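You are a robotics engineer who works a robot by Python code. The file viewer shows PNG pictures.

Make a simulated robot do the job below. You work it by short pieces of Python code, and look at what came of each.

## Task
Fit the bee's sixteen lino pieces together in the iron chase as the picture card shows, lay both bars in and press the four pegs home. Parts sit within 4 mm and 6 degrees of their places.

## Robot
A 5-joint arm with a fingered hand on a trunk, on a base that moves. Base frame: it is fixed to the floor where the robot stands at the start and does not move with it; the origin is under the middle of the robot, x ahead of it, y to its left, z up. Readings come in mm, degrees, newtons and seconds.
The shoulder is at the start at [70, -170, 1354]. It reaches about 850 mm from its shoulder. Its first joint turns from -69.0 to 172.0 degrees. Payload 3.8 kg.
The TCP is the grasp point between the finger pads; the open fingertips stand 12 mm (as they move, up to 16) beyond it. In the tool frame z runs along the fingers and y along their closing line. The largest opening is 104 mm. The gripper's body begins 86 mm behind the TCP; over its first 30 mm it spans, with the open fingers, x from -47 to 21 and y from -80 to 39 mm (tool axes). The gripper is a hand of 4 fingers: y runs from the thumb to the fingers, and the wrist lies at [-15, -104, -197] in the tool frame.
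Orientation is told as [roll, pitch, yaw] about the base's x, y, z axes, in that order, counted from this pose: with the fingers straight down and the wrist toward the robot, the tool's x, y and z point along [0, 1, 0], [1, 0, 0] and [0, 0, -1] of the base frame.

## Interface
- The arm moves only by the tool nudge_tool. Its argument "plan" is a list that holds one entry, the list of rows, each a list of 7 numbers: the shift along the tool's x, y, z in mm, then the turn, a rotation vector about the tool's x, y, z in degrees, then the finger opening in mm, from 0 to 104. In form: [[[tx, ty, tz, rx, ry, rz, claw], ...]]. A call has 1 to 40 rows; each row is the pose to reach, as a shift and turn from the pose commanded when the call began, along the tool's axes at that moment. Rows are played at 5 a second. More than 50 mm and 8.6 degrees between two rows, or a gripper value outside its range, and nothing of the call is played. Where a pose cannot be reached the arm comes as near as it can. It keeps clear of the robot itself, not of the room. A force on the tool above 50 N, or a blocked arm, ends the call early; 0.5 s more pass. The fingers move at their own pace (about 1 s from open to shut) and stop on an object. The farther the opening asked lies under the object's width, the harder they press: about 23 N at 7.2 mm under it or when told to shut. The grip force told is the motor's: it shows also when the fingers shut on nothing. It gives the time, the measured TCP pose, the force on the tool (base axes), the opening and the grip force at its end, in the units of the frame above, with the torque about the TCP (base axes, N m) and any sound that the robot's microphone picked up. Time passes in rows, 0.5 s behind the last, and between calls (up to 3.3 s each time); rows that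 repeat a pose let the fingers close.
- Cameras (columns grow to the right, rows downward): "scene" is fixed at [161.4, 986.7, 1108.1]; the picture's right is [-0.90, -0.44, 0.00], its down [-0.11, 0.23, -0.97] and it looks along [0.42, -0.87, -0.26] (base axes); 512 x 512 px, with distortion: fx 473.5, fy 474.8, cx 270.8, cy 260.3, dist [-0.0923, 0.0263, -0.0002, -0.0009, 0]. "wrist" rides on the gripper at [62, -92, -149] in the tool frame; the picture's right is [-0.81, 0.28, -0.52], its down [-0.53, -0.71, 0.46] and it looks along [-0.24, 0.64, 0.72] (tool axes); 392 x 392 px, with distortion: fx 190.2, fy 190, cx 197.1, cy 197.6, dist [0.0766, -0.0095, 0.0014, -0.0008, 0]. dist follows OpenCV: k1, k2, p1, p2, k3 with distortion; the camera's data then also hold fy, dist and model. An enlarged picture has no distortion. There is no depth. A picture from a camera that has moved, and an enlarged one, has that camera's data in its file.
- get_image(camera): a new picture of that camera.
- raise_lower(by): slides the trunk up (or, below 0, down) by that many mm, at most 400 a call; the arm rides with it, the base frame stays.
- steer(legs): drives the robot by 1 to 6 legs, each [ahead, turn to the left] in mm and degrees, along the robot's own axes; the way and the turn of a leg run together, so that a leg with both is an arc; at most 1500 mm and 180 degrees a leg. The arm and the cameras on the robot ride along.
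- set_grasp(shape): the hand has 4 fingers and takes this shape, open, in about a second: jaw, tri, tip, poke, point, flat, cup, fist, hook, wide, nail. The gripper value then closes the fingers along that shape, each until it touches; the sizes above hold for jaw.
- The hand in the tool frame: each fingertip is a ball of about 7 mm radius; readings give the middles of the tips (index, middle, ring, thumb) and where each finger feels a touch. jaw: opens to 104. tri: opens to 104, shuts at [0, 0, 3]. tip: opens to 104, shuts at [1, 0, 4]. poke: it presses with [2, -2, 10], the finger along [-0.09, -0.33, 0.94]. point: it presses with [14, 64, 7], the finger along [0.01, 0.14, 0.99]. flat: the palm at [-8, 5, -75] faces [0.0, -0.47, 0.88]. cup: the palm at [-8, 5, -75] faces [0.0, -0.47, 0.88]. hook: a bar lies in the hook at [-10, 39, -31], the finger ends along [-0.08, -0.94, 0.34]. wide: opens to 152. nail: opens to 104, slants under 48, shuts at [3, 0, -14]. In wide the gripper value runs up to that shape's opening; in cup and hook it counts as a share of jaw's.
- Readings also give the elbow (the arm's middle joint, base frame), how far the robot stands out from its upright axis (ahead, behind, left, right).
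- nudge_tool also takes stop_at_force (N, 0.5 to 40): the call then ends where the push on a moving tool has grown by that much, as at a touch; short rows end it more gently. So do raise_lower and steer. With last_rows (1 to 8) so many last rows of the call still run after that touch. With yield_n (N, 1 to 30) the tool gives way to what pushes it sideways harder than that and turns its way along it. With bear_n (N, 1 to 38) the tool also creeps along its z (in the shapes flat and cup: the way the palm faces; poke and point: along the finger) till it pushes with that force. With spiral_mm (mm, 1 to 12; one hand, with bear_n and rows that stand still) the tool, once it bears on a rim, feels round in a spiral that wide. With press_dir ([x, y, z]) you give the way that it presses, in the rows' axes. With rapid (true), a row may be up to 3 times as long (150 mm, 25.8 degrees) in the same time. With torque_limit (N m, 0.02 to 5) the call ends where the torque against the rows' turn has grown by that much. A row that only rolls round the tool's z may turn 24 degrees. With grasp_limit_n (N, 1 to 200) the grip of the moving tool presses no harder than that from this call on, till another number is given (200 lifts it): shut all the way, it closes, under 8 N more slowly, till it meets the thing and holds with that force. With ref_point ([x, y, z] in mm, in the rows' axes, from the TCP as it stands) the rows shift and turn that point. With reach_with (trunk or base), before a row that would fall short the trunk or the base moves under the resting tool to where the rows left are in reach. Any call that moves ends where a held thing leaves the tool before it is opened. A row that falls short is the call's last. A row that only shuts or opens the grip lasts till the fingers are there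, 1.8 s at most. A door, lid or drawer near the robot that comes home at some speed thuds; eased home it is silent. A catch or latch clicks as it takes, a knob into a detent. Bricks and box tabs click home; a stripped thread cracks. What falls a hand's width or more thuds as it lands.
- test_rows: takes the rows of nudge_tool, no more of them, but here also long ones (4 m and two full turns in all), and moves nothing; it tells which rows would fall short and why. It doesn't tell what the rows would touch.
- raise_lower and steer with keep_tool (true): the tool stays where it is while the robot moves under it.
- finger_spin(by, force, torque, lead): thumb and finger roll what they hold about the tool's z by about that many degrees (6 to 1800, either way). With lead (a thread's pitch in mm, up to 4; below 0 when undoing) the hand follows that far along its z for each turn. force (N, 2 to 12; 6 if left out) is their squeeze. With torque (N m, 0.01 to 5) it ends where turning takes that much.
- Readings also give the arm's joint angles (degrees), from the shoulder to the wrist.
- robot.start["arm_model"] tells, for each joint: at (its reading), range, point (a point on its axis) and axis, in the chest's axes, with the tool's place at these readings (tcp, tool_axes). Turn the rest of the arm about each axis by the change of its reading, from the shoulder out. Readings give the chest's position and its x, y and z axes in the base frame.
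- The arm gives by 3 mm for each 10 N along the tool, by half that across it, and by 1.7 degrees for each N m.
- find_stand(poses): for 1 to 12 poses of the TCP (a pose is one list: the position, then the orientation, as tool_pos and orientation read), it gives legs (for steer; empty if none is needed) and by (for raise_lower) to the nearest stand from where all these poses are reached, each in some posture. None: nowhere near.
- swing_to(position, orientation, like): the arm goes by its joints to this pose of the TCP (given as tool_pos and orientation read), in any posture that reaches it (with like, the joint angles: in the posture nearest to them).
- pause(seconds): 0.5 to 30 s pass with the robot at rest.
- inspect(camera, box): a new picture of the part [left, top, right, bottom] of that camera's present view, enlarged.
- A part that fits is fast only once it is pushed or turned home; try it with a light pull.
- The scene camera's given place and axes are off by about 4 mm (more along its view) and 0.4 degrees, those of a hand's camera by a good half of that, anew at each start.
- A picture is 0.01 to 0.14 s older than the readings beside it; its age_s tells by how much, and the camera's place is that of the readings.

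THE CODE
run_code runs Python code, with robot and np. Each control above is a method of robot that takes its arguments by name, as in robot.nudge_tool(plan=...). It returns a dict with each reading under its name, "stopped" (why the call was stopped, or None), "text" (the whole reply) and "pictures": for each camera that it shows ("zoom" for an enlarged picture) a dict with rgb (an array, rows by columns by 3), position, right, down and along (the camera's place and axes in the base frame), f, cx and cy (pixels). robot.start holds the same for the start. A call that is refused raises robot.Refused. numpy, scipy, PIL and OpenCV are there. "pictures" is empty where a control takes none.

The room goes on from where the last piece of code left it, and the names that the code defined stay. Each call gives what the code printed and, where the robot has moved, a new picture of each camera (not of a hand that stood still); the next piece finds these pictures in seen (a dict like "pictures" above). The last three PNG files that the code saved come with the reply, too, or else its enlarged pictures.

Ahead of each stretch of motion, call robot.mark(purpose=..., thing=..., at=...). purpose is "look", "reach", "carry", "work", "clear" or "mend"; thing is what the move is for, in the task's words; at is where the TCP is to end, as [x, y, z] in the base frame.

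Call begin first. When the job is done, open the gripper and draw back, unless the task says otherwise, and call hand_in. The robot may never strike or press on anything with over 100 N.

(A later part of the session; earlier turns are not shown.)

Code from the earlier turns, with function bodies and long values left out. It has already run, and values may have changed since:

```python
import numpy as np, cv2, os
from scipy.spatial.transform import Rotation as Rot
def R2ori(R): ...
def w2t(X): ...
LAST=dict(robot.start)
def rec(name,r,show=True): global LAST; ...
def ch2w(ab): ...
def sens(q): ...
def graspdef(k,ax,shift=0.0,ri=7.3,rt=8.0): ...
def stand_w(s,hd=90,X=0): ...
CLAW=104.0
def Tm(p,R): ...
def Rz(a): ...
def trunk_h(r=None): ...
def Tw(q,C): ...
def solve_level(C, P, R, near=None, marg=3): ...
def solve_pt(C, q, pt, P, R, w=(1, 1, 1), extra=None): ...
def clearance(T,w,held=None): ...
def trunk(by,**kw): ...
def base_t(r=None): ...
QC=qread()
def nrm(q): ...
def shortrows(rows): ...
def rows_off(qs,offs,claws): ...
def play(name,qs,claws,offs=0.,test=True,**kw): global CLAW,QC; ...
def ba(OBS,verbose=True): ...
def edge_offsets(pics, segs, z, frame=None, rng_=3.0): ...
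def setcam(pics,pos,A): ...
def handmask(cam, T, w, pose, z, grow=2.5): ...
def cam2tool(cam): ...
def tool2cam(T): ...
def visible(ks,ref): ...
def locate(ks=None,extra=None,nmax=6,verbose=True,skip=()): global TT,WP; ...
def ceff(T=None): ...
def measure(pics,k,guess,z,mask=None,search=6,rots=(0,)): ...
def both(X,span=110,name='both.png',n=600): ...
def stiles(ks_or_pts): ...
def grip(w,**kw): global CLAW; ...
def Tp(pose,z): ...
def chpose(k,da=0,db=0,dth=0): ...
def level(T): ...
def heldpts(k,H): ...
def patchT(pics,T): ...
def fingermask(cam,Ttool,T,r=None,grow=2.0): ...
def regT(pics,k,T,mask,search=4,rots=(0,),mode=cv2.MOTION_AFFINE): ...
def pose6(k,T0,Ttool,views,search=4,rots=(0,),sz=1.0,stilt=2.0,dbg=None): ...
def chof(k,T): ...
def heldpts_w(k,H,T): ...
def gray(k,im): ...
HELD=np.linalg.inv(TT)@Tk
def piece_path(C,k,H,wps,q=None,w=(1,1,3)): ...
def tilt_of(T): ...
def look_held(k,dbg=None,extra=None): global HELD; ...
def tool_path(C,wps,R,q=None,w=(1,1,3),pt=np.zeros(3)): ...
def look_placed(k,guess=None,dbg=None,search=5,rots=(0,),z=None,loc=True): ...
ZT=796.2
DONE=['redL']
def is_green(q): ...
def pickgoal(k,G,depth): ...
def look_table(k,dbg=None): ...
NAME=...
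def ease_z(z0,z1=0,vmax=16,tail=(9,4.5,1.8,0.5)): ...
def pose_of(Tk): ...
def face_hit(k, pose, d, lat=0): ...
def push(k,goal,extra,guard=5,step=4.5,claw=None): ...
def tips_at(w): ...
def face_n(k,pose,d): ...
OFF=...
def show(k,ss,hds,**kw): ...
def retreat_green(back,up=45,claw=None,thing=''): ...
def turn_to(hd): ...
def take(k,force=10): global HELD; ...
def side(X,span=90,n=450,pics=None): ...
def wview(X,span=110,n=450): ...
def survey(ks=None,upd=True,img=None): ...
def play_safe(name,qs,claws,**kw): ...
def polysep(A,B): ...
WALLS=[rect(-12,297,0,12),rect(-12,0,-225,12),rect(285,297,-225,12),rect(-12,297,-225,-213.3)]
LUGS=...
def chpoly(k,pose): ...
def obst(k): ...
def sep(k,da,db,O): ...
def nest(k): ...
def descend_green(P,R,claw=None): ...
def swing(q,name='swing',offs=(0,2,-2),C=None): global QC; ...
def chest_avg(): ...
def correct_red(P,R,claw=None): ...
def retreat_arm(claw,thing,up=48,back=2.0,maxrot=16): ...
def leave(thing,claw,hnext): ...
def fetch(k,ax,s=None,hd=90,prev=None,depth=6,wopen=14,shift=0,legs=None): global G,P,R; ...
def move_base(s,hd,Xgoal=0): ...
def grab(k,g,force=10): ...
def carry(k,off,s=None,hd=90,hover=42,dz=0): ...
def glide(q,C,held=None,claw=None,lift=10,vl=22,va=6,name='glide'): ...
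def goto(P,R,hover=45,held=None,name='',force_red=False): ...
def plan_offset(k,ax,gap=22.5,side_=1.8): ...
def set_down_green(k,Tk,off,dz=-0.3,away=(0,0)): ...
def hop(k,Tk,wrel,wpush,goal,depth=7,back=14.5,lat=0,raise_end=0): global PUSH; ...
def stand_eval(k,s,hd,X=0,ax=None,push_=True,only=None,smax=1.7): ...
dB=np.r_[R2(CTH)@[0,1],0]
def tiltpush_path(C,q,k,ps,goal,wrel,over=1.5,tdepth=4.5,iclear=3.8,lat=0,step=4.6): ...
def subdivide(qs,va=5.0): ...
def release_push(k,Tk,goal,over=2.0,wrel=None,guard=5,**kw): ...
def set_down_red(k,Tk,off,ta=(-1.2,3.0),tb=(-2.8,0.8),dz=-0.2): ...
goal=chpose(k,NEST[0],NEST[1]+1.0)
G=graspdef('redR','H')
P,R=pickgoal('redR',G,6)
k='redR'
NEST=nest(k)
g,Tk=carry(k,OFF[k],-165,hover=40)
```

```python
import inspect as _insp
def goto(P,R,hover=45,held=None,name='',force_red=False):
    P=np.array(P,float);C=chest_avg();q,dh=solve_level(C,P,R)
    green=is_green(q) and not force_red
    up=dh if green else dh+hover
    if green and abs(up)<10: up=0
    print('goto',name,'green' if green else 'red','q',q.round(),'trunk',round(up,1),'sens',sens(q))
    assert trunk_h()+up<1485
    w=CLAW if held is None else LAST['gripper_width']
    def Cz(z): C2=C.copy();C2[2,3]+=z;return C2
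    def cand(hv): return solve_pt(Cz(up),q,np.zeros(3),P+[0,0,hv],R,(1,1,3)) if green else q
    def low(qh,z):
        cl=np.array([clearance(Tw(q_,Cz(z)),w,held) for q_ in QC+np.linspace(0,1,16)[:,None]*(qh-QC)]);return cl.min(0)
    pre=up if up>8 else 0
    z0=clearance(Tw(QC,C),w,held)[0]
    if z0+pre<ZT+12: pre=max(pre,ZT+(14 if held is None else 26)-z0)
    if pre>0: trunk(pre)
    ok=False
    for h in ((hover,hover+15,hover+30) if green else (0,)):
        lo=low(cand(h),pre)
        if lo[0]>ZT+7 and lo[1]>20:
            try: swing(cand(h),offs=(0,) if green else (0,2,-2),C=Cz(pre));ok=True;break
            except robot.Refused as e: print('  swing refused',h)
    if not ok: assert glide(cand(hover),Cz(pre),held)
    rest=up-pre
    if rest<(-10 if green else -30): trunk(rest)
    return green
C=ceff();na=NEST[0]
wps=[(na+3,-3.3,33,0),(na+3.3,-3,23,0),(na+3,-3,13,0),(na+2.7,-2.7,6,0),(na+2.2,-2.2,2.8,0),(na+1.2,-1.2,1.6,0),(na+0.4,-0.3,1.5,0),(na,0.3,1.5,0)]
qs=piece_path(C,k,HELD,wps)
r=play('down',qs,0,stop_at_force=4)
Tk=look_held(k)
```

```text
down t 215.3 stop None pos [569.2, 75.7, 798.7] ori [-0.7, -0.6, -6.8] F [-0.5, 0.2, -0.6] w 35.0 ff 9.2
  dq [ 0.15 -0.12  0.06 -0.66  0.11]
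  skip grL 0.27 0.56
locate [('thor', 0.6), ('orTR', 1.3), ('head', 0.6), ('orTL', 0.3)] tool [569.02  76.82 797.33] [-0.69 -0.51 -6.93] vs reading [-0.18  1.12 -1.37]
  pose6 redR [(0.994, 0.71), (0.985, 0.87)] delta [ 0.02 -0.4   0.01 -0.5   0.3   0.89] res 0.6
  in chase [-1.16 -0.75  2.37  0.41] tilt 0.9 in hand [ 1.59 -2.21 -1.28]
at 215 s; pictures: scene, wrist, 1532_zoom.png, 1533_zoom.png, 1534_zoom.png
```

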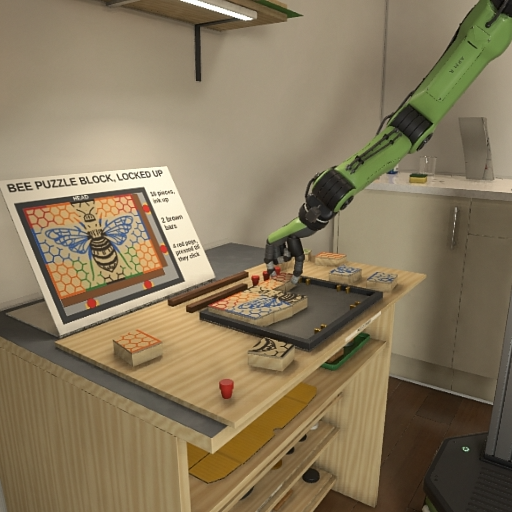

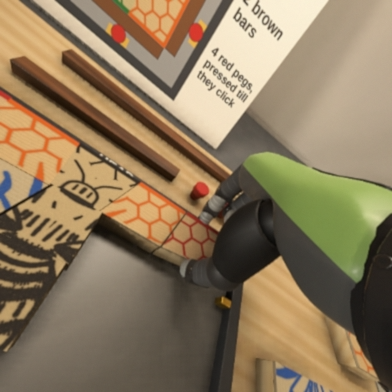

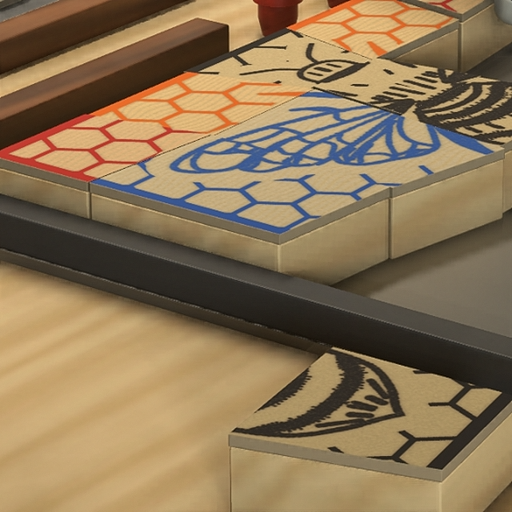

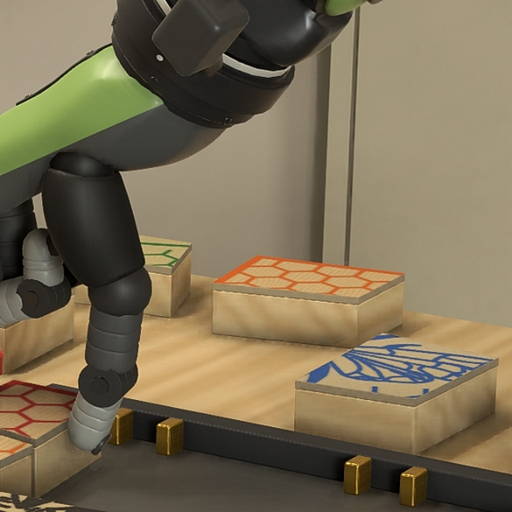

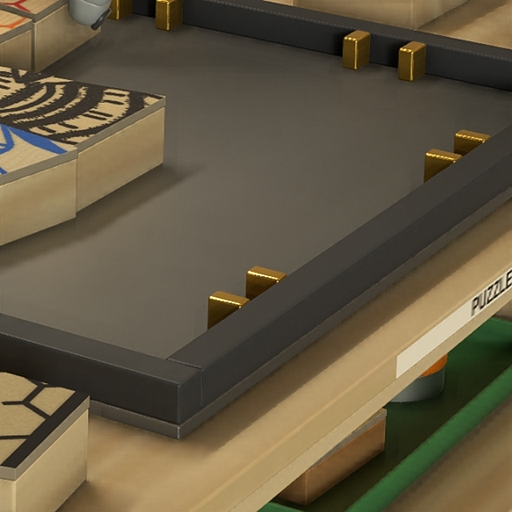

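```python
def release_lift_green(k,wrel,wnext,pre=None,up=48):
    C=ceff();P0=TT[:3,3].copy();R=TT[:3,:3];qs=[];cl=[];q=QC
    if pre is not None:
        P0=P0+pre;q=tool_path(C,[P0],R)[0];qs+=[q];cl+=[0]
    qs+=[q];cl+=[wrel]
    qs+=list(tool_path(C,[P0+[0,0,up*s] for s in (.09,.27,.54,.82,1)],R,q=q));cl+=[wrel]*3+[wnext]*2
    robot.mark(purpose='clear',thing=NAME[k],at=[float(v) for v in P0+[0,0,up]])
    play('release',np.array(qs),cl)
    if k not in DONE: DONE.append(k)
release_lift_green(k,52,66,pre=dB*0.5+[0,0,-1.0])
Tk=look_placed(k,pose_of(Tk))
k='biR';g=fetch(k,'H')
grab(k,g);survey()
NEST,OFF[k]=plan_offset(k,'H')
g,Tk=carry(k,OFF[k],hover=38)
```

```text
release t 218.0 stop None pos [569.0, 75.8, 843.4] ori [-1.1, -4.3, -6.6] F [0.2, 0.3, 0.3] w 65.0 ff 0.1
  dq [-0.3   0.13  0.17  0.25  0.06]
locate [('thor', 0.7), ('orTR', 1.2), ('head', 0.4), ('orTL', 0.5), ('orBL', 0.8)] tool [569.87  76.59 844.65] [-1.09 -4.3  -6.59] vs reading [0.87 0.79 1.25]
  pose6 redR [(0.998, 0.91), (0.986, 1.0)] delta [ 0.38 -0.54 -0.08  0.03  0.03 -0.43] res 0.7
  placed redR [-0.69 -0.3  -0.08 -0.02] tilt 0.0
goto biR green q [-44.  46. 109. -76. 120.] trunk -51.2 sens [ -0.24   1.03 -12.05   4.21  -2.52]
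swing t 219.8 stop None pos [468.0, -57.5, 877.0] ori [1.4, -2.7, -8.9] F [-0.6, 0.4, 0.0] w 65.1 ff 0.0
  goal [467.13 -56.75 876.47] [ 1.1  -2.69 -8.81] dq [-0.19  0.27  0.28  0.04  0.42]
trunk -51.2 t 221.0 stop None pos [467.0, -57.3, 825.1] ori [1.2, -2.6, -8.8] F [0.4, -0.8, -0.2] w 65.1 ff 0.0
locate [('boR', 1.5), ('biR', 0.5), ('redR', 0.4), ('orTR', 1.2), ('grL', 1.5)] tool [466.88 -56.56 825.4 ] [ 1.25 -2.56 -8.7 ] vs reading [-0.12  0.74  0.3 ]
  to go [  0.25  -0.2  -35.11] yaw -0.2
  end tilt [-0.01  0.03 -8.86]
down t 222.5 stop None pos [467.0, -56.5, 788.8] ori [-0.4, 0.0, -8.9] F [0.1, 0.0, 0.0] w 65.1 ff 0.1
  dq [ 0.47 -0.54 -0.41 -0.3  -0.8 ]
grip t 223.8 stop None pos [467.1, -56.6, 788.7] ori [-0.4, 0.0, -8.9] F [-0.2, 0.9, 0.6] w 46.4 ff 10.2
  tips [0.3, 29.3, 3.9] [-0.5, -32.5, 3.4] touch [[-0.2, 24.6, 4.1], None, None, [0.4, -27.3, 3.6]]
locate [('boR', 2.2), ('redR', 0.3), ('orTR', 0.9), ('grL', 1.2)] tool [466.7  -57.27 789.84] [-0.36 -0.01 -8.89] vs reading [-0.4  -0.67  1.14]
  pose6 biR [(0.994, 0.64), (0.908, 0.89)] delta [-1.61  0.75  0.28 -0.18  0.12 -0.  ] res 1.0
  in hand [ 1.05 -0.9  -2.54] tilt 0.2
survey redL(-0.4,-0.2,-0.1|0.99) boL(-0.5,-0.7,-0.0|0.99) orTL(-0.7,-1.5,-0.1|0.99) biL(-1.0,-1.7,-0.1|0.98) head(-1.6,-0.1,-0.3|0.92) orTR(-1.7,-0.4,-0.1|0.98) thor(0.7,0.2,-0.2|0.99) abd(-1.2,0.4,-0.1|0.98) redR(-0.8,-0.5,0.1|0.98)
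  nest (0.25, 0.0) set-down (23.0, -1.6) to walls/lugs 48.0
goto biR red q [-53.  88.  95.  -2.  84.] trunk -50.0 sens [ 0.75 -0.02  0.93  0.59 -0.37]
trunk 53.3 t 224.9 stop None pos [467.9, -57.6, 844.9] ori [-0.2, -0.1, -9.0] F [0.1, -0.4, -0.4] w 45.0 ff 9.7
swing t 227.6 stop None pos [512.0, 116.5, 936.2] ori [-0.2, -0.1, 86.8] F [-0.3, -0.2, -1.5] w 44.9 ff 10.1
  goal [512.44 116.6  935.01] [-0.17 -0.1  86.96] dq [ 0.02 -0.12  0.13 -0.26  0.02]
trunk -103.3 t 229.3 stop None pos [513.4, 117.8, 832.4] ori [-0.1, -0.1, 86.8] F [0.0, -0.2, -1.0] w 44.9 ff 9.7
  skip abd 0.92 1.0
locate [('redR', 0.6), ('biL', 0.3)] tool [511.86 117.35 831.67] [-0.15 -0.01 86.67] vs reading [-1.54 -0.45 -0.73]
  pose6 biR [(0.994, 0.64), (0.941, 0.66)] delta [-0.   -0.07  0.08  0.17 -0.13  0.  ] res 0.7
  in chase [22.36 -2.28 38.08 -0.29] tilt 0.1 in hand [ 1.04 -0.96 -2.62]
at 229 s; pictures: scene, wrist, 1618_zoom.png, 1620_zoom.png, 1621_zoom.png
```

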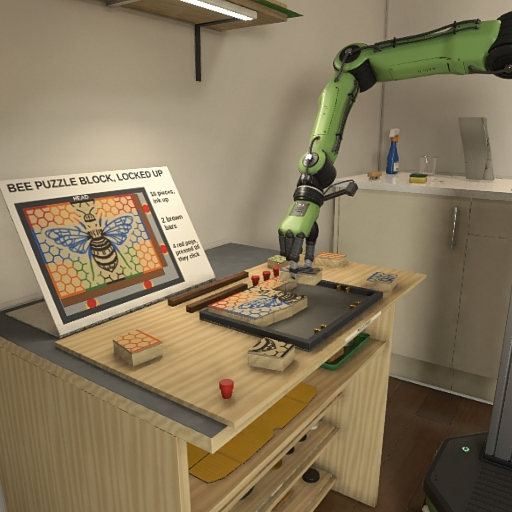

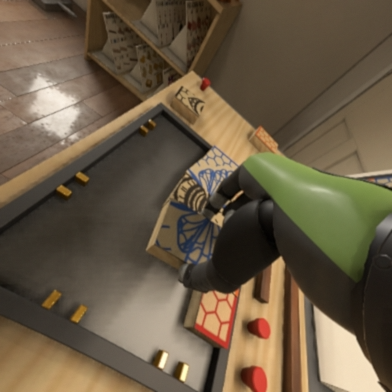

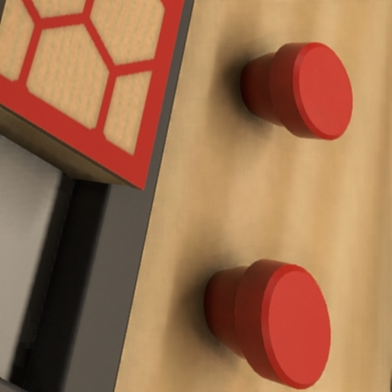

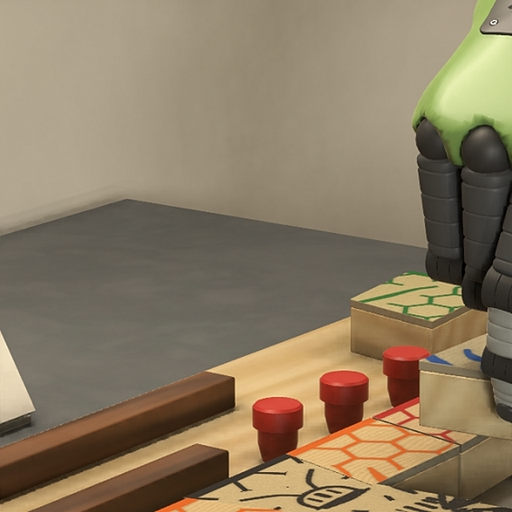

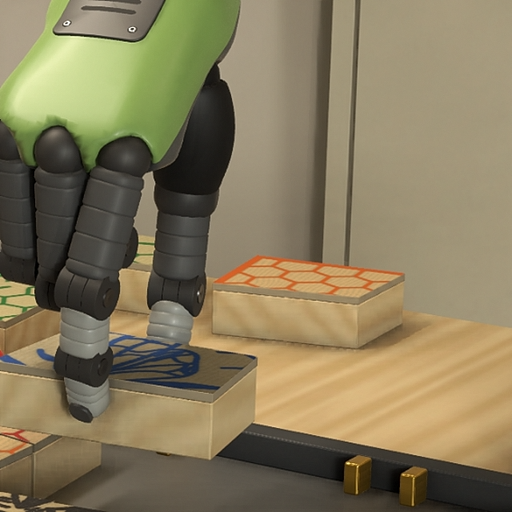

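```python
Tk=set_down_red(k,Tk,OFF[k])
goal=chpose(k,-1.2,NEST[1]+1.0)
Tk=release_push(k,Tk,goal,over=2.2,wrel=G['w']+4.5)
survey(img='top.png')
```

```text
clearance 2.6
trunk -38.3 t 232.2 stop None pos [512.2, 116.2, 793.4] ori [-0.1, -0.1, 86.7] F [0.6, 0.0, -0.9] w 44.9 ff 10.1
  skip biL 0.89 0.73
locate [('redR', 0.3), ('abd', 0.3)] tool [511.9  116.43 793.43] [-0.11 -0.19 86.68] vs reading [-0.3   0.23  0.03]
  pose6 biR [(0.994, 0.64), (0.962, 0.66)] delta [-0.04 -0.07  0.16 -0.14  0.06 -0.02] res 0.7
  in chase [23.34 -2.13 -0.   -0.3 ] tilt 0.1 in hand [ 1.08 -1.03 -2.78]
  angles [[-12.6, 9.7, -11.9], [-13.4, 3.4, -4.6]] err 0.05
release+push t 237.1 stop None pos [511.0, 143.0, 802.8] ori [2.9, -13.2, 91.3] F [0.0, -0.4, 0.2] w 56.3 ff 0.0
  dq [-0.13  0.17 -0.18  0.31  0.02]
  tips [-0.1, 35.7, 3.9] [0.1, -35.9, 3.5] [None, None, None, [-0.8, -28.8, 5.0]]
locate [('redR', 0.7), ('abd', 0.7)] tool [509.82 141.74 801.79] [  2.83 -13.25  91.39] vs reading [-1.18 -1.26 -1.01]
  pose6 biR [(0.989, 0.59), (0.972, 0.68)] delta [-1.25  0.48 -0.08 -0.06 -0.03 -0.22] res 0.4
  placed biR [-1.49 -0.31 -0.08 -0.22] tilt 0.1
survey redL(-0.4,-0.2,-0.2|0.99) boL(-0.5,-0.7,-0.0|0.99) orTL(-0.7,-1.5,-0.1|0.99) biL(-1.0,-1.7,-0.1|0.98) head(-1.6,-0.1,-0.3|0.92) orTR(-1.8,-0.4,-0.1|0.98) thor(-0.9,0.1,-0.3|0.99) abd(-1.2,0.3,-0.2|0.99) redR(-0.8,-0.5,-0.1|0.98) biR(-1.5,-0.2,-0.2|0.97)
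at 237 s; pictures: scene, wrist, top.png
```

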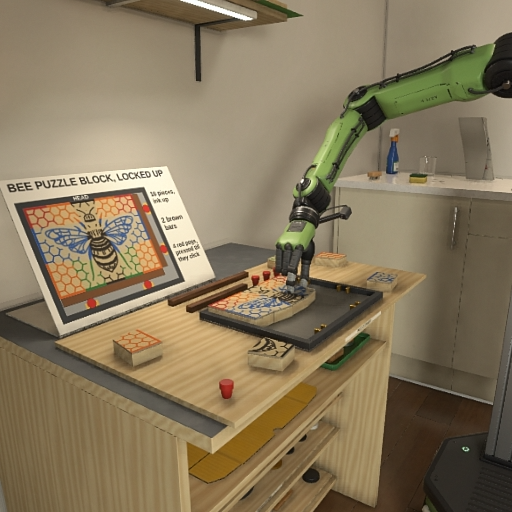

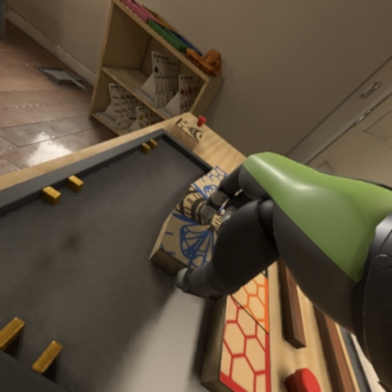

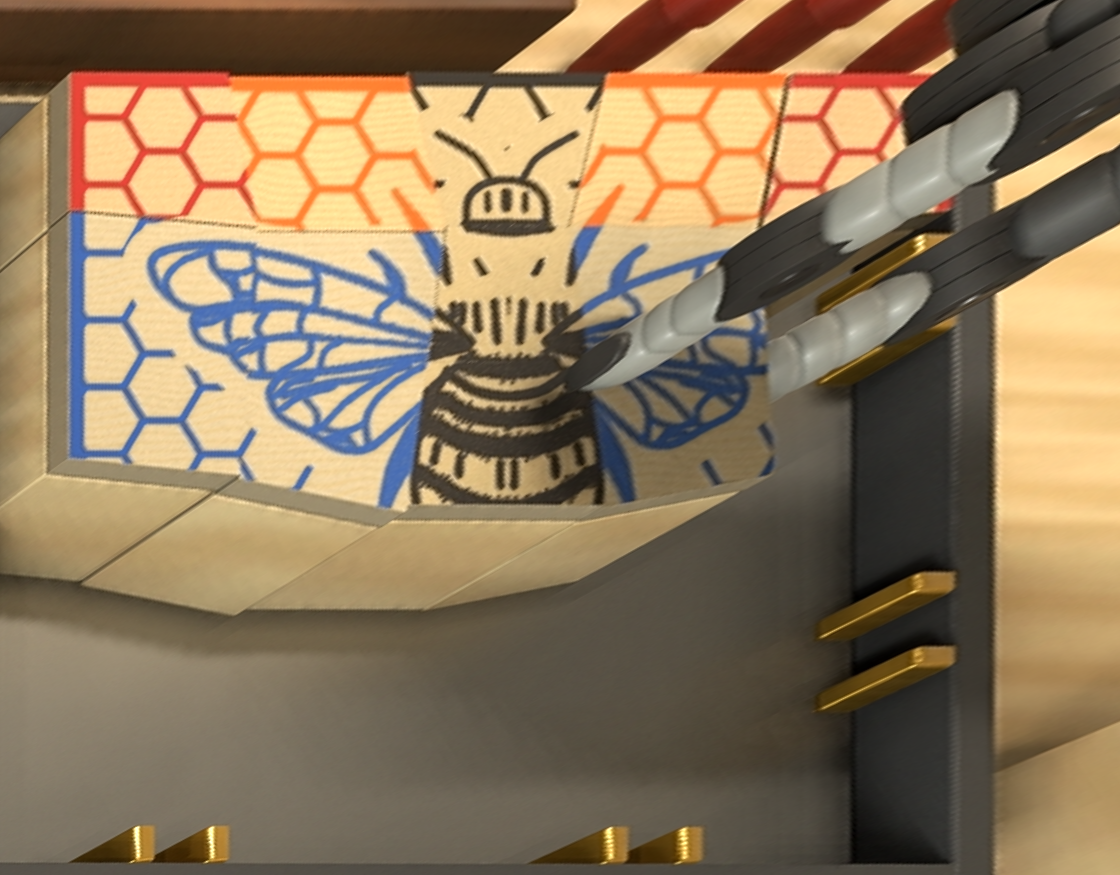

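```python
k='boR';g=fetch(k,'V',prev='biR',wopen=15)
grab(k,g);survey()
NEST,OFF[k]=plan_offset(k,'V')
g,Tk=carry(k,OFF[k],hover=45)
```

```text
grip t 237.9 stop None pos [510.9, 143.0, 802.8] ori [2.8, -13.2, 91.4] F [0.1, -0.4, 0.2] w 87.3 ff 0.0
  tips [-0.2, 50.2, 4.2] [-0.2, -52.1, 2.4] touch None
trunk 134.9 t 240.0 stop None pos [510.9, 141.3, 936.3] ori [2.8, -13.3, 91.4] F [0.4, 0.8, 0.0] w 87.4 ff 0.0
goto boR red q [-57.  51. 103.  -6.  44.] trunk 1.7 sens [ 0.64  0.18  4.1   2.98 -2.29]
swing t 241.6 stop None pos [374.5, -40.8, 817.7] ori [0.2, -0.2, 89.8] F [0.2, -0.2, -0.7] w 87.4 ff 0.1
  goal [374.63 -41.5  818.62] [ 0.   -0.   89.72] dq [ 0.09 -0.2  -0.23  0.36 -0.17]
  skip redR 0.32 0.83
  skip biR 0.13 1.0
  skip orTR 0.24 1.0
  skip abd 0.16 1.0
locate [('boR', 0.4)] tool [374.04 -42.23 816.94] [ 0.19 -0.15 89.79] vs reading [-0.46 -1.43 -0.76]
  to go [  0.59   0.73 -26.65] yaw -0.1
trunk -26.7 t 243.8 stop None pos [375.3, -41.6, 792.5] ori [-0.2, 0.2, 89.9] F [-0.7, 0.3, 0.0] w 87.4 ff 0.1
grip t 245.7 stop None pos [375.2, -41.7, 792.3] ori [-0.2, 0.2, 89.8] F [-1.1, -0.8, 0.3] w 66.0 ff 10.1
  tips [0.0, 38.0, 3.9] [-0.1, -42.6, 3.3] touch [[0.3, 31.8, 4.2], None, None, [0.2, -36.8, 3.1]]
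  skip redR 0.19 1.0
  skip biR 0.2 0.97
  skip orTR 0.27 1.0
  skip thor 0.37 1.0
locate [] tool [375.66 -43.13 792.33] [-0.15  0.27 89.7 ] vs reading [ 0.46 -1.43  0.03]
  pose6 boR [(0.97, 0.73), (0.934, 0.56)] delta [ 1.23 -3.07  0.62 -0.25 -0.08  0.44] res 2.3
  in hand [-0.2  -0.95 -0.38] tilt 0.3
survey redL(-0.4,-0.2,-0.2|0.99) boL(-0.5,-0.7,-0.0|0.99) orTL(-0.7,-1.5,-0.1|0.99) biL(-1.0,-1.7,-0.1|0.98) head(-1.6,-0.1,-0.3|0.92) orTR(-1.8,-0.4,-0.1|0.98) thor(-0.9,0.1,-0.3|0.99) abd(-1.2,0.3,-0.2|0.99) redR(-0.8,-0.5,0.1|0.98) biR(-1.5,-0.2,-0.3|0.97)
  nest (-1.3, -0.25) set-down (1.5, -22.8) to walls/lugs 20.2
goto boR green q [-16.  38. 100. -84.  97.] trunk -33.7 sens [  0.47   1.12 -13.56  -0.87   0.71]
trunk 53.9 t 246.9 stop None pos [375.1, -43.2, 846.9] ori [-0.1, 0.2, 89.8] F [0.1, -0.1, -0.5] w 66.7 ff 9.8
swing t 249.6 stop None pos [491.3, 88.0, 928.8] ori [-0.5, -3.4, -4.6] F [0.0, 0.1, -0.6] w 66.6 ff 10.3
  goal [491.14  88.41 928.41] [-0.37 -3.42 -4.4 ] dq [-0.06  0.05  0.05 -0.25  0.09]
trunk -87.6 t 251.2 stop None pos [490.5, 89.3, 842.8] ori [-0.3, -3.4, -4.3] F [0.2, 0.2, 0.4] w 66.6 ff 10.3
locate [('abd', 0.3), ('biR', 0.3), ('thor', 0.4), ('biL', 0.5), ('orTR', 0.9), ('head', 0.2)] tool [490.48  88.57 841.76] [-0.41 -3.34 -4.45] vs reading [-0.02 -0.73 -1.04]
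  pose6 boR [(0.978, 0.73), (0.964, 0.93)] delta [-0.35  0.21 -0.13 -0.04 -0.21 -0.31] res 0.6
  in chase [  1.28 -23.87  45.76  -0.38] tilt 3.6 in hand [-0.01 -1.32 -0.27]
at 251 s; pictures: scene, wrist, 1715_zoom.png, 1716_zoom.png, 1718_zoom.png
```

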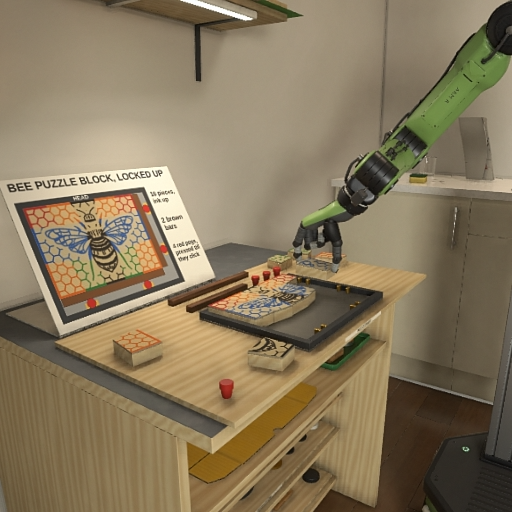

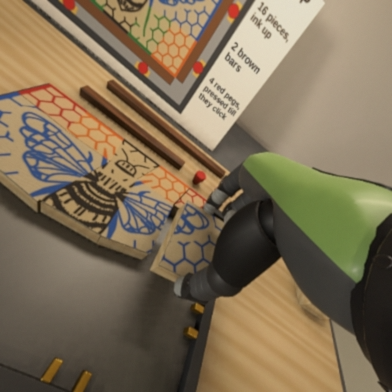

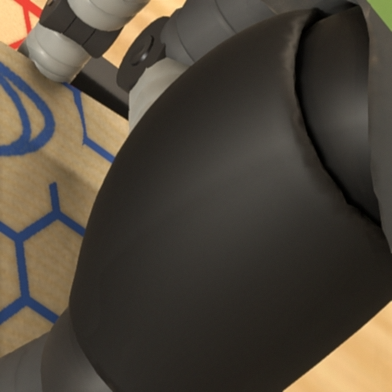

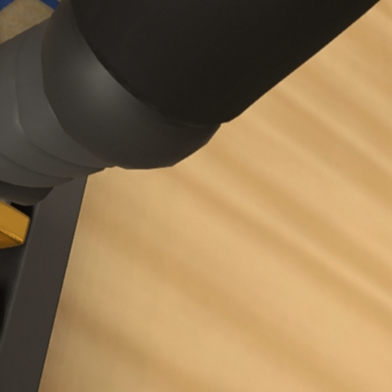

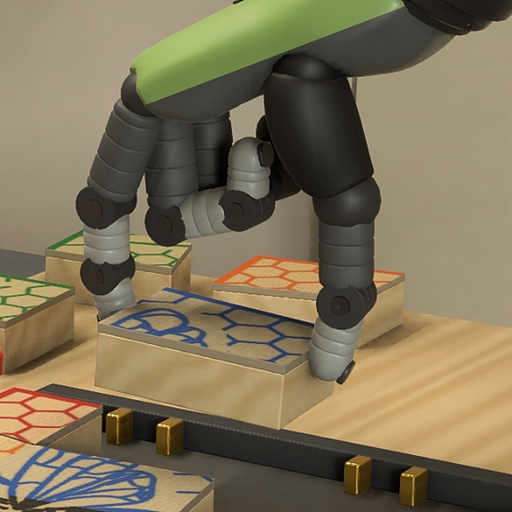

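```python
Tk=set_down_green(k,Tk,OFF[k],away=(1.5,0))
goal=chpose(k,NEST[0]-0.8,NEST[1])
hop(k,Tk,76,34,goal)
Tk=look_placed(k,pose_of(Tk))
Tk=push(k,goal,4.6)
survey(img='top.png')
```

```text
tilts [3.1, 2.0, 0.8, 0.5, 0.3, 0.2, 0.2]
down t 252.9 stop None pos [491.0, 88.8, 795.2] ori [0.0, 0.0, -4.0] F [-0.6, -1.3, 3.1] w 65.6 ff 10.1
  dq [ 0.06 -0.06 -0.03  0.21 -0.04]
locate [('abd', 0.3), ('biR', 0.5), ('thor', 0.4), ('biL', 0.5), ('orTR', 1.0), ('redR', 0.1)] tool [491.25  88.06 795.32] [ 0.17  0.03 -4.12] vs reading [ 0.25 -0.74  0.12]
  pose6 boR [(0.979, 0.72), (0.972, 0.94)] delta [ 0.23 -0.05  0.54 -0.12  0.22 -0.41] res 0.6
  in chase [  1.7  -22.78  -0.07  -0.46] tilt 0.1 in hand [-0.04 -1.08 -0.81]
  tilts [0.2, 0.4, 1.0, 0.4, 1.1, 3.0, 4.8, 5.8, 6.3, 6.4]
  thumb ends at [ 240.87 -197.77] bottom above wall 3.5
hop t 256.0 stop None pos [416.4, 88.5, 794.2] ori [0.3, 6.4, -4.1] F [0.3, -0.5, 0.8] w 30.3 ff 0.0
  dq [-0.12  0.04 -0.14  0.29  0.15]
  tips [0.8, 22.8, 3.9] [-0.1, -24.1, 2.9] [[-1.2, 36.2, -15.5], None, None, None]
locate [('abd', 0.3), ('biR', 0.4), ('thor', 0.4), ('biL', 0.4), ('orTR', 0.8), ('redR', 0.4)] tool [417.04  87.89 794.38] [ 0.34  6.44 -4.08] vs reading [ 0.64 -0.61  0.18]
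  pose6 boR [(0.998, 0.58), (0.972, 0.96)] delta [ 0.26 -0.1  -0.09  0.06  0.    0.14] res 0.4
  placed boR [  1.75 -22.51  -0.09  -0.32] tilt 0.1
push t 258.1 stop None pos [445.4, 88.8, 794.7] ori [-0.1, 3.8, -4.0] F [-2.6, 0.9, 1.3] w 31.7 ff 0.2
  dq [ 0.17 -0.02  0.12 -0.46 -0.31]
  tips [0.3, 20.6, 4.0] [-0.4, -25.7, 3.1] [[0.1, 33.3, -3.6], None, None, None]
  skip redR 0.7 0.95
locate [('abd', 0.2), ('biR', 0.4), ('thor', 0.4), ('biL', 0.4), ('orTR', 0.8)] tool [443.85  89.17 794.78] [-0.1   3.98 -4.08] vs reading [-1.55  0.37  0.08]
  pose6 boR [(0.998, 0.55), (0.969, 0.95)] delta [ 0.15 -0.57 -0.06  0.06 -0.01  0.02] res 0.3
  placed boR [-1.56 -0.02 -0.06  0.02] tilt 0.1
survey redL(-0.4,-0.2,-0.2|0.99) boL(-0.5,-0.7,-0.0|0.99) orTL(-0.7,-1.5,-0.1|0.99) biL(-1.0,-1.7,-0.1|0.98) head(-1.6,-0.1,-0.3|0.92) orTR(-1.8,-0.4,-0.1|0.98) thor(-0.9,0.1,-0.3|0.99) abd(-1.2,0.3,-0.2|0.99) redR(-0.8,-0.5,0.1|0.98) biR(-1.5,-0.2,-0.3|0.97) boR(-1.6,-0.1,-0.0|0.97)
at 258 s; pictures: scene, wrist, top.png
```

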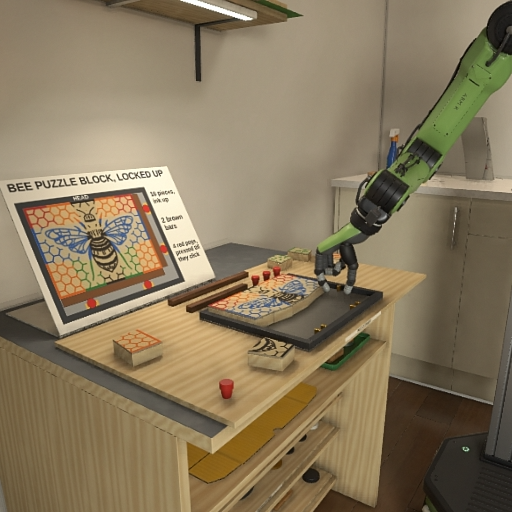

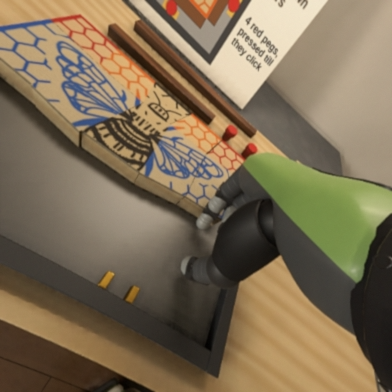

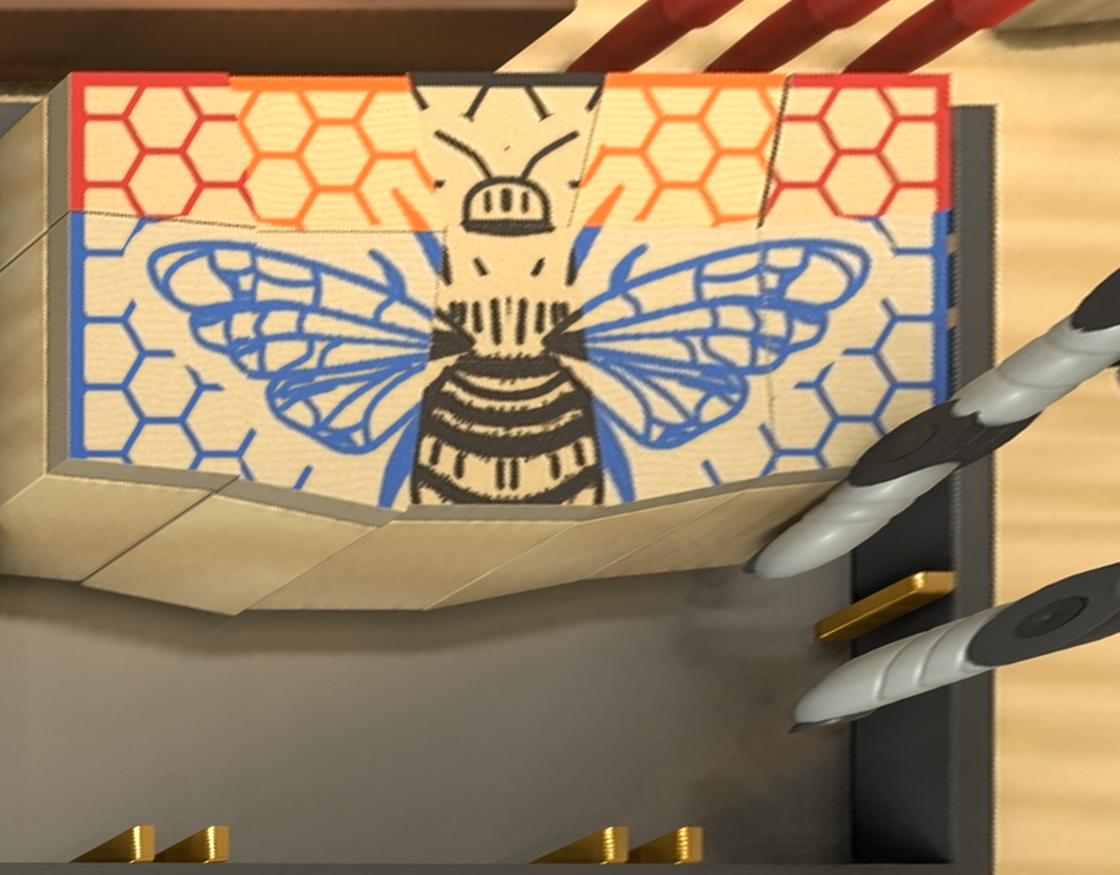

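```python
b=base_t();print(b)
for hd in (68,64,60,56):
    e=stand_eval('orBL',b[1],hd,b[0],only='pick',smax=2.5);print(hd,e and (e['pick'][0].round(),sens(e['pick'][0]),round(e['pick'][1])))
k_='grL';G_=graspdef(k_,'V');OFF['grL']=(4,-20.5)
for X in (0,-40):
  for hd in (90,97):
    for s in (25,50,75,100):
        e=stand_eval(k_,s,hd,X,only='place',smax=2.5);e1=stand_eval(k_,s,hd,X,only='pick',smax=2.5)
        if not e: print(X,hd,s,None);continue
        q,h=e['place'];bw=stand_w(s,hd,X);C=Tm([bw[0],bw[1],h],Rz(bw[2]));T0=Tw(q,C);tip=np.array([0,30+6.8,4])
        t0=T0[:3,:3]@tip+T0[:3,3];t1=np.r_[ch2w([[80,-215]])[0],ZT-4]
        qq=tool_path(C,[t0+(t1-t0)*u for u in(.3,.6,1)],T0[:3,:3],q=q,pt=tip)[-1]
        print(X,hd,s,q.round(),round(h),qq.round(),Rot.from_matrix(T0[:3,:3].T@Tw(qq,C)[:3,:3]).as_rotvec(degrees=True).round(),'pick',e1 and (e1['pick'][0].round(),round(e1['pick'][1])))
```

```text
[  -1.08 -161.13   90.14]
68 None
64 (array([  9.,  27.,  57., -93., 133.]), array([  1.16,   0.5 , -14.22,   5.24,  -3.65]), 1408)
60 None
56 None
0 90 25 None
0 90 50 None
0 90 75 [ -31.   40.  126. -105.  113.] 1261 [ -27.   29.  133. -112.  107.] [10. -1.  0.] pick (array([-51.,  53.,  17.,  69.,  57.]), 1287)
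0 90 100 [ -37.   42.  128. -102.  117.] 1267 [ -32.   30.  135. -110.  109.] [10. -1.  0.] pick (array([-51.,  53.,  11.,  76.,  56.]), 1268)
0 97 25 [-28.  38. 113. -97. 117.] 1314 [ -24.   29.  119. -105.  111.] [ 8. -1.  0.] pick (array([-48.,  50.,  10.,  71.,  59.]), 1294)
0 97 50 [-33.  39. 115. -96. 120.] 1317 [ -29.   29.  121. -103.  114.] [ 8. -2.  0.] pick None
0 97 75 [-38.  40. 117. -94. 123.] 1317 [ -34.   30.  124. -102.  116.] [ 8. -2.  0.] pick None
0 97 100 [-43.  41. 120. -93. 127.] 1313 [ -38.   31.  127. -101.  118.] [ 8. -2.  0.] pick None
-40 90 25 [-21.  38. 110. -97. 107.] 1298 [ -19.   30.  118. -104.  104.] [ 8. -0. -0.] pick (array([-51.,  60.,  18.,  68.,  64.]), 1250)
-40 90 50 [-26.  39. 111. -94. 110.] 1309 [ -24.   30.  119. -101.  106.] [ 8. -1.  0.] pick (array([-51.,  59.,  12.,  74.,  63.]), 1234)
-40 90 75 [-31.  40. 113. -91. 113.] 1316 [-28.  31. 121. -99. 108.] [ 8. -1.  0.] pick None
-40 90 100 [-36.  41. 114. -89. 117.] 1319 [-33.  32. 122. -97. 111.] [ 8. -1.  0.] pick None
-40 97 25 [-26.  37.  99. -85. 116.] 1363 [-25.  30. 107. -93. 112.] [ 7. -1.  0.] pick None
-40 97 50 [-31.  38. 101. -83. 118.] 1365 [-29.  31. 109. -91. 114.] [ 7. -2.  0.] pick None
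-40 97 75 [-36.  39. 103. -82. 122.] 1364 [-33.  31. 111. -90. 116.] [ 7. -2.  0.] pick None
-40 97 100 [-41.  41. 106. -81. 125.] 1360 [-38.  32. 114. -89. 119.] [ 7. -2.  0.] pick None
at 258 s; pictures: none, as the robot has not moved
```

```python
G_=graspdef('orBL','H');P_,R_=pickgoal('orBL',G_,5)
for s in (-161,-200,-240):
    for hd in (72,69,66,63,60,57,54):
        bw=stand_w(s,hd,b[0]);C=Tm([bw[0],bw[1],1354],Rz(bw[2]));a=solve_level(C,P_,R_,marg=2)
        if a: print(s,hd,a[0].round(),round(1354+a[1]),sens(a[0]))
for X,hd,s in ((-20,90,50),(-20,90,62),(-20,93,45),(-10,92,60),(-30,90,45)):
    o=[]
    for k_,w_ in (('orBL','place'),('grL','pick'),('grL','place'),('tail','pick'),('tail','place')):
        e=stand_eval(k_,s,hd,X,only=w_,smax=2.5);o.append(e and (e[w_][0].round().astype(int).tolist(),round(e[w_][1])))
    print(X,hd,s,o)
```

```text
-161 69 [ 15.  26.  30. -75. 135.] 1469 [ 0.79 -0.16 -7.81  1.47 -1.18]
-161 66 [ 11.  26.  46. -86. 134.] 1438 [  1.01   0.24 -11.82   4.04  -2.89]
-161 63 [  8.  27.  62. -97. 132.] 1393 [  1.25   0.64 -15.4    5.69  -3.93]
-161 60 [   8.   28.   76. -110.  129.] 1330 [  1.64   1.12 -19.69   6.67  -4.48]
-200 72 [ 19.  26.  25. -75. 136.] 1462 [ 0.79 -0.32 -6.59  0.34 -0.43]
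-200 69 [ 15.  26.  41. -86. 135.] 1436 [  1.05   0.08 -11.09   3.42  -2.51]
-200 66 [ 12.  27.  57. -98. 133.] 1391 [  1.34   0.52 -15.39   5.7   -3.99]
-200 63 [  11.   28.   73. -111.  130.] 1326 [  1.82   1.06 -20.73   7.34  -5.  ]
-240 72 [ 19.  26.  36. -85. 136.] 1430 [  1.08  -0.11 -10.16   2.46  -1.9 ]
-240 69 [ 15.  26.  53. -98. 135.] 1387 [  1.43   0.35 -15.21   5.42  -3.87]
-240 66 [  14.   28.   70. -112.  132.] 1320 [  2.04   0.96 -21.96   7.93  -5.48]
-20 90 50 [([-53, 79, 104, -12, 77], 1276), ([-51, 56, 18, 69, 60], 1271), ([-26, 39, 118, -101, 110], 1282), ([-52, 104, 111, -15, 97], 1188), ([-53, 53, 92, -2, 53], 1373)]
-20 90 62 [([-53, 76, 103, -12, 74], 1286), ([-51, 56, 15, 71, 60], 1263), ([-29, 39, 119, -99, 112], 1286), ([-52, 101, 111, -16, 94], 1197), ([-53, 51, 91, -1, 51], 1381)]
-20 93 45 [([-53, 74, 100, -11, 74], 1294), ([-50, 54, 11, 73, 61], 1264), ([-28, 39, 113, -96, 114], 1308), ([-53, 99, 108, -15, 94], 1206), ([-51, 49, 87, 0, 51], 1392)]
-10 92 60 [([-53, 72, 103, -12, 72], 1297), ([-50, 53, 13, 72, 59], 1275), ([-30, 39, 119, -100, 114], 1290), ([-53, 98, 112, -18, 93], 1206), ([-52, 47, 88, 0, 49], 1396)]
-30 90 45 [([-53, 80, 102, -10, 78], 1274), ([-51, 58, 17, 70, 62], 1257), ([-25, 39, 115, -98, 110], 1294), ([-52, 104, 108, -13, 98], 1187), ([-53, 54, 92, -2, 54], 1369)]
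at 258 s; pictures: none, as the robot has not moved
```

```python
retreat_green(-TT[:2,1]*4,50,68,NAME['boR'])
k='orBL';g=fetch(k,'H',None,64.5,depth=5)
_=both(P,span=160)
```

```text
retreat t 259.9 stop None pos [440.8, 90.3, 845.5] ori [0.2, 0.9, -4.0] F [0.4, -0.8, 0.6] w 71.5 ff 0.1
  dq [ 0.3  -0.11 -0.34  0.16 -0.17]
steer t 261.8 stop None pos [503.3, -137.1, 844.7] ori [0.1, 1.0, -29.9] F [-0.5, -0.5, -0.1] w 71.5 ff 0.0
  base [  -0.5  -160.94   64.25]
goto orBL green q [  9.  27.  55. -93. 133.] trunk 90.3 sens [  1.14   0.47 -13.93   5.14  -3.59]
trunk 90.3 t 263.4 stop None pos [503.0, -137.6, 932.9] ori [0.1, 1.0, -29.9] F [-0.7, 0.0, 0.7] w 71.5 ff 0.1
swing t 265.8 stop None pos [545.9, -172.4, 826.7] ori [0.9, -1.9, -88.0] F [0.4, 0.5, -0.4] w 71.5 ff 0.0
  goal [ 545.47 -173.14  826.29] [  0.79  -2.07 -88.08] dq [-0.13 -0.13  0.32 -0.03  0.16]
locate [('orBL', 0.3), ('grR', 0.5)] tool [ 545.84 -174.04  825.65] [  0.76  -1.94 -88.02] vs reading [-0.06 -1.64 -1.05]
  to go [ -0.37   0.9  -34.36] yaw -0.1
at 266 s; pictures: scene, wrist, both.png
```

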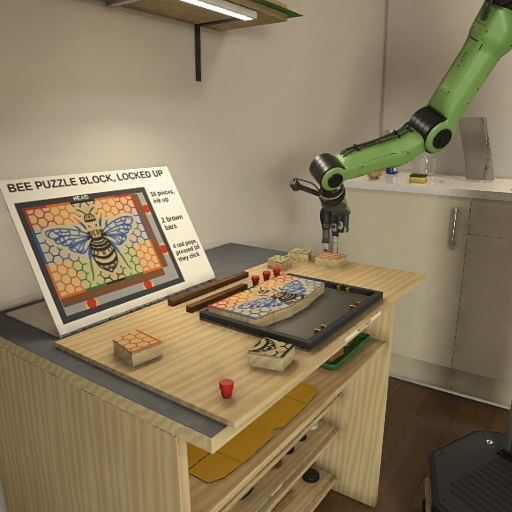

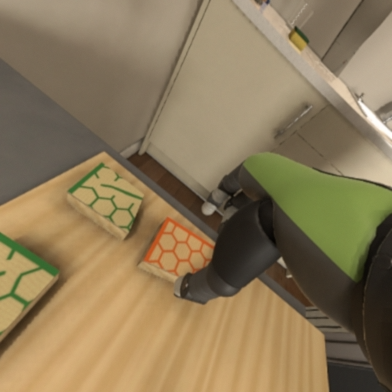

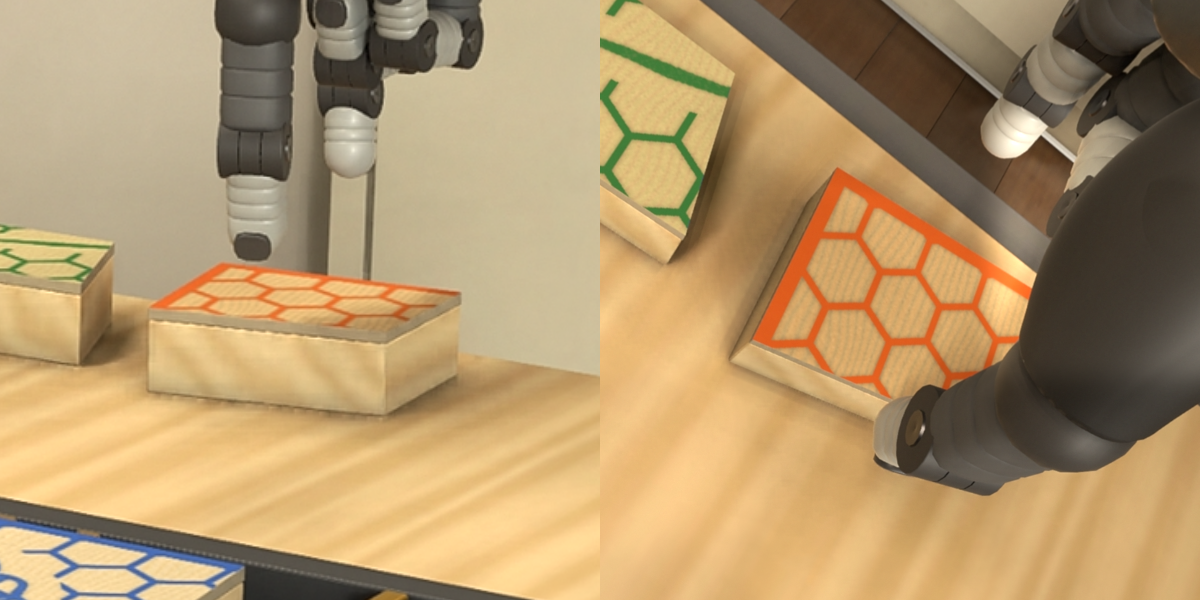

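```python
grab(k,g);survey()
NEST=nest(k);print(NEST)
OFF[k]=(NEST[0]+2.8,NEST[1]-3.0)
Tg=Tp(chpose(k,*OFF[k]),ZT)@np.linalg.inv(HELD)
robot.mark(purpose='carry',thing=NAME[k],at=[float(v) for v in Tg[:3,3]])
trunk(52)
b=base_t()
r=rec('steer',robot.steer(legs=[[0.,float(97-b[2])],[212.,-5.]]));print(base_t())
g,Tk=carry(k,OFF[k],None,base_t()[2],hover=38)
```

```text
end tilt [ -0.05   0.13 -88.13]
down t 267.2 stop None pos [546.0, -172.2, 790.7] ori [-0.1, 0.1, -88.0] F [-0.2, 0.6, -0.9] w 71.5 ff 0.0
  dq [ 0.14  0.09 -0.22 -0.11 -0.26]
grip t 269.3 stop None pos [545.9, -172.4, 790.7] ori [-0.1, 0.1, -88.0] F [0.2, 0.3, -0.3] w 45.2 ff 9.6
  tips [-1.0, 28.0, 4.2] [-0.1, -32.9, 3.4] touch [[-1.6, 23.8, 3.8], None, None, [-0.1, -27.7, 3.2]]
locate [('grR', 0.4)] tool [ 545.76 -173.07  791.39] [ -0.16   0.04 -88.04] vs reading [-0.14 -0.67  0.69]
  pose6 orBL [(0.979, 0.65), (0.936, 0.61)] delta [ 0.03  1.99  0.42 -0.15  0.03 -0.32] res 0.5
  in hand [-0.19 -1.71 -1.12] tilt 0.2
survey redL(-0.4,-0.2,-0.2|0.99) boL(-0.5,-0.7,-0.0|0.99) orTL(-0.7,-1.5,-0.1|0.99) biL(-1.0,-1.7,-0.1|0.98) head(-1.6,-0.1,-0.3|0.92) orTR(-1.8,-0.4,-0.1|0.98) thor(-0.9,0.1,-0.3|0.99) abd(-1.2,0.3,-0.2|0.99) redR(-0.8,-0.5,0.1|0.98) biR(-1.5,-0.2,-0.3|0.97) boR(-1.5,-0.1,-0.0|0.97)
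(np.float64(-0.5), np.float64(-1.25))
trunk 52.0 t 270.4 stop None pos [545.2, -172.2, 843.2] ori [-0.2, 0.1, -88.0] F [-0.5, 0.6, -0.2] w 45.4 ff 10.4
steer t 274.1 stop None pos [501.9, 308.3, 843.3] ori [-0.2, -0.1, -60.4] F [0.7, 1.0, -0.2] w 45.2 ff 10.5
[-16.36  51.92  91.93]
goto orBL red q [-53.  75. 103. -12.  74.] trunk -136.9 sens [ 0.79  0.16  2.88  0.23 -0.29]
swing t 277.6 stop None pos [469.4, 295.2, 970.1] ori [-0.1, -0.1, 84.6] F [0.6, -0.9, -0.4] w 44.5 ff 9.6
  goal [469.5  296.52 968.4 ] [-0.12  0.19 84.45] dq [ 0.28 -0.71 -0.35  0.47 -0.85]
trunk -136.9 t 279.6 stop None pos [469.2, 295.2, 832.5] ori [-0.1, 0.1, 84.4] F [-0.3, 0.7, -0.3] w 44.3 ff 9.7
  skip orBR 0.38 1.0
locate [('biL', 0.4), ('orTL', 0.4), ('tail', 0.3), ('redL', 0.1)] tool [470.11 295.67 831.73] [-0.06  0.17 84.44] vs reading [ 0.91  0.47 -0.77]
  pose6 orBL [(0.973, 0.66), (0.984, 0.68)] delta [-0.6   0.48 -0.33  0.    0.3   0.9 ] res 0.5
  in chase [ 1.44 -4.46 36.32  0.89] tilt 0.3 in hand [ 0.44 -1.29 -0.79]
at 280 s; pictures: scene, wrist, 1859_zoom.png, 1860_zoom.png, 1861_zoom.png
```

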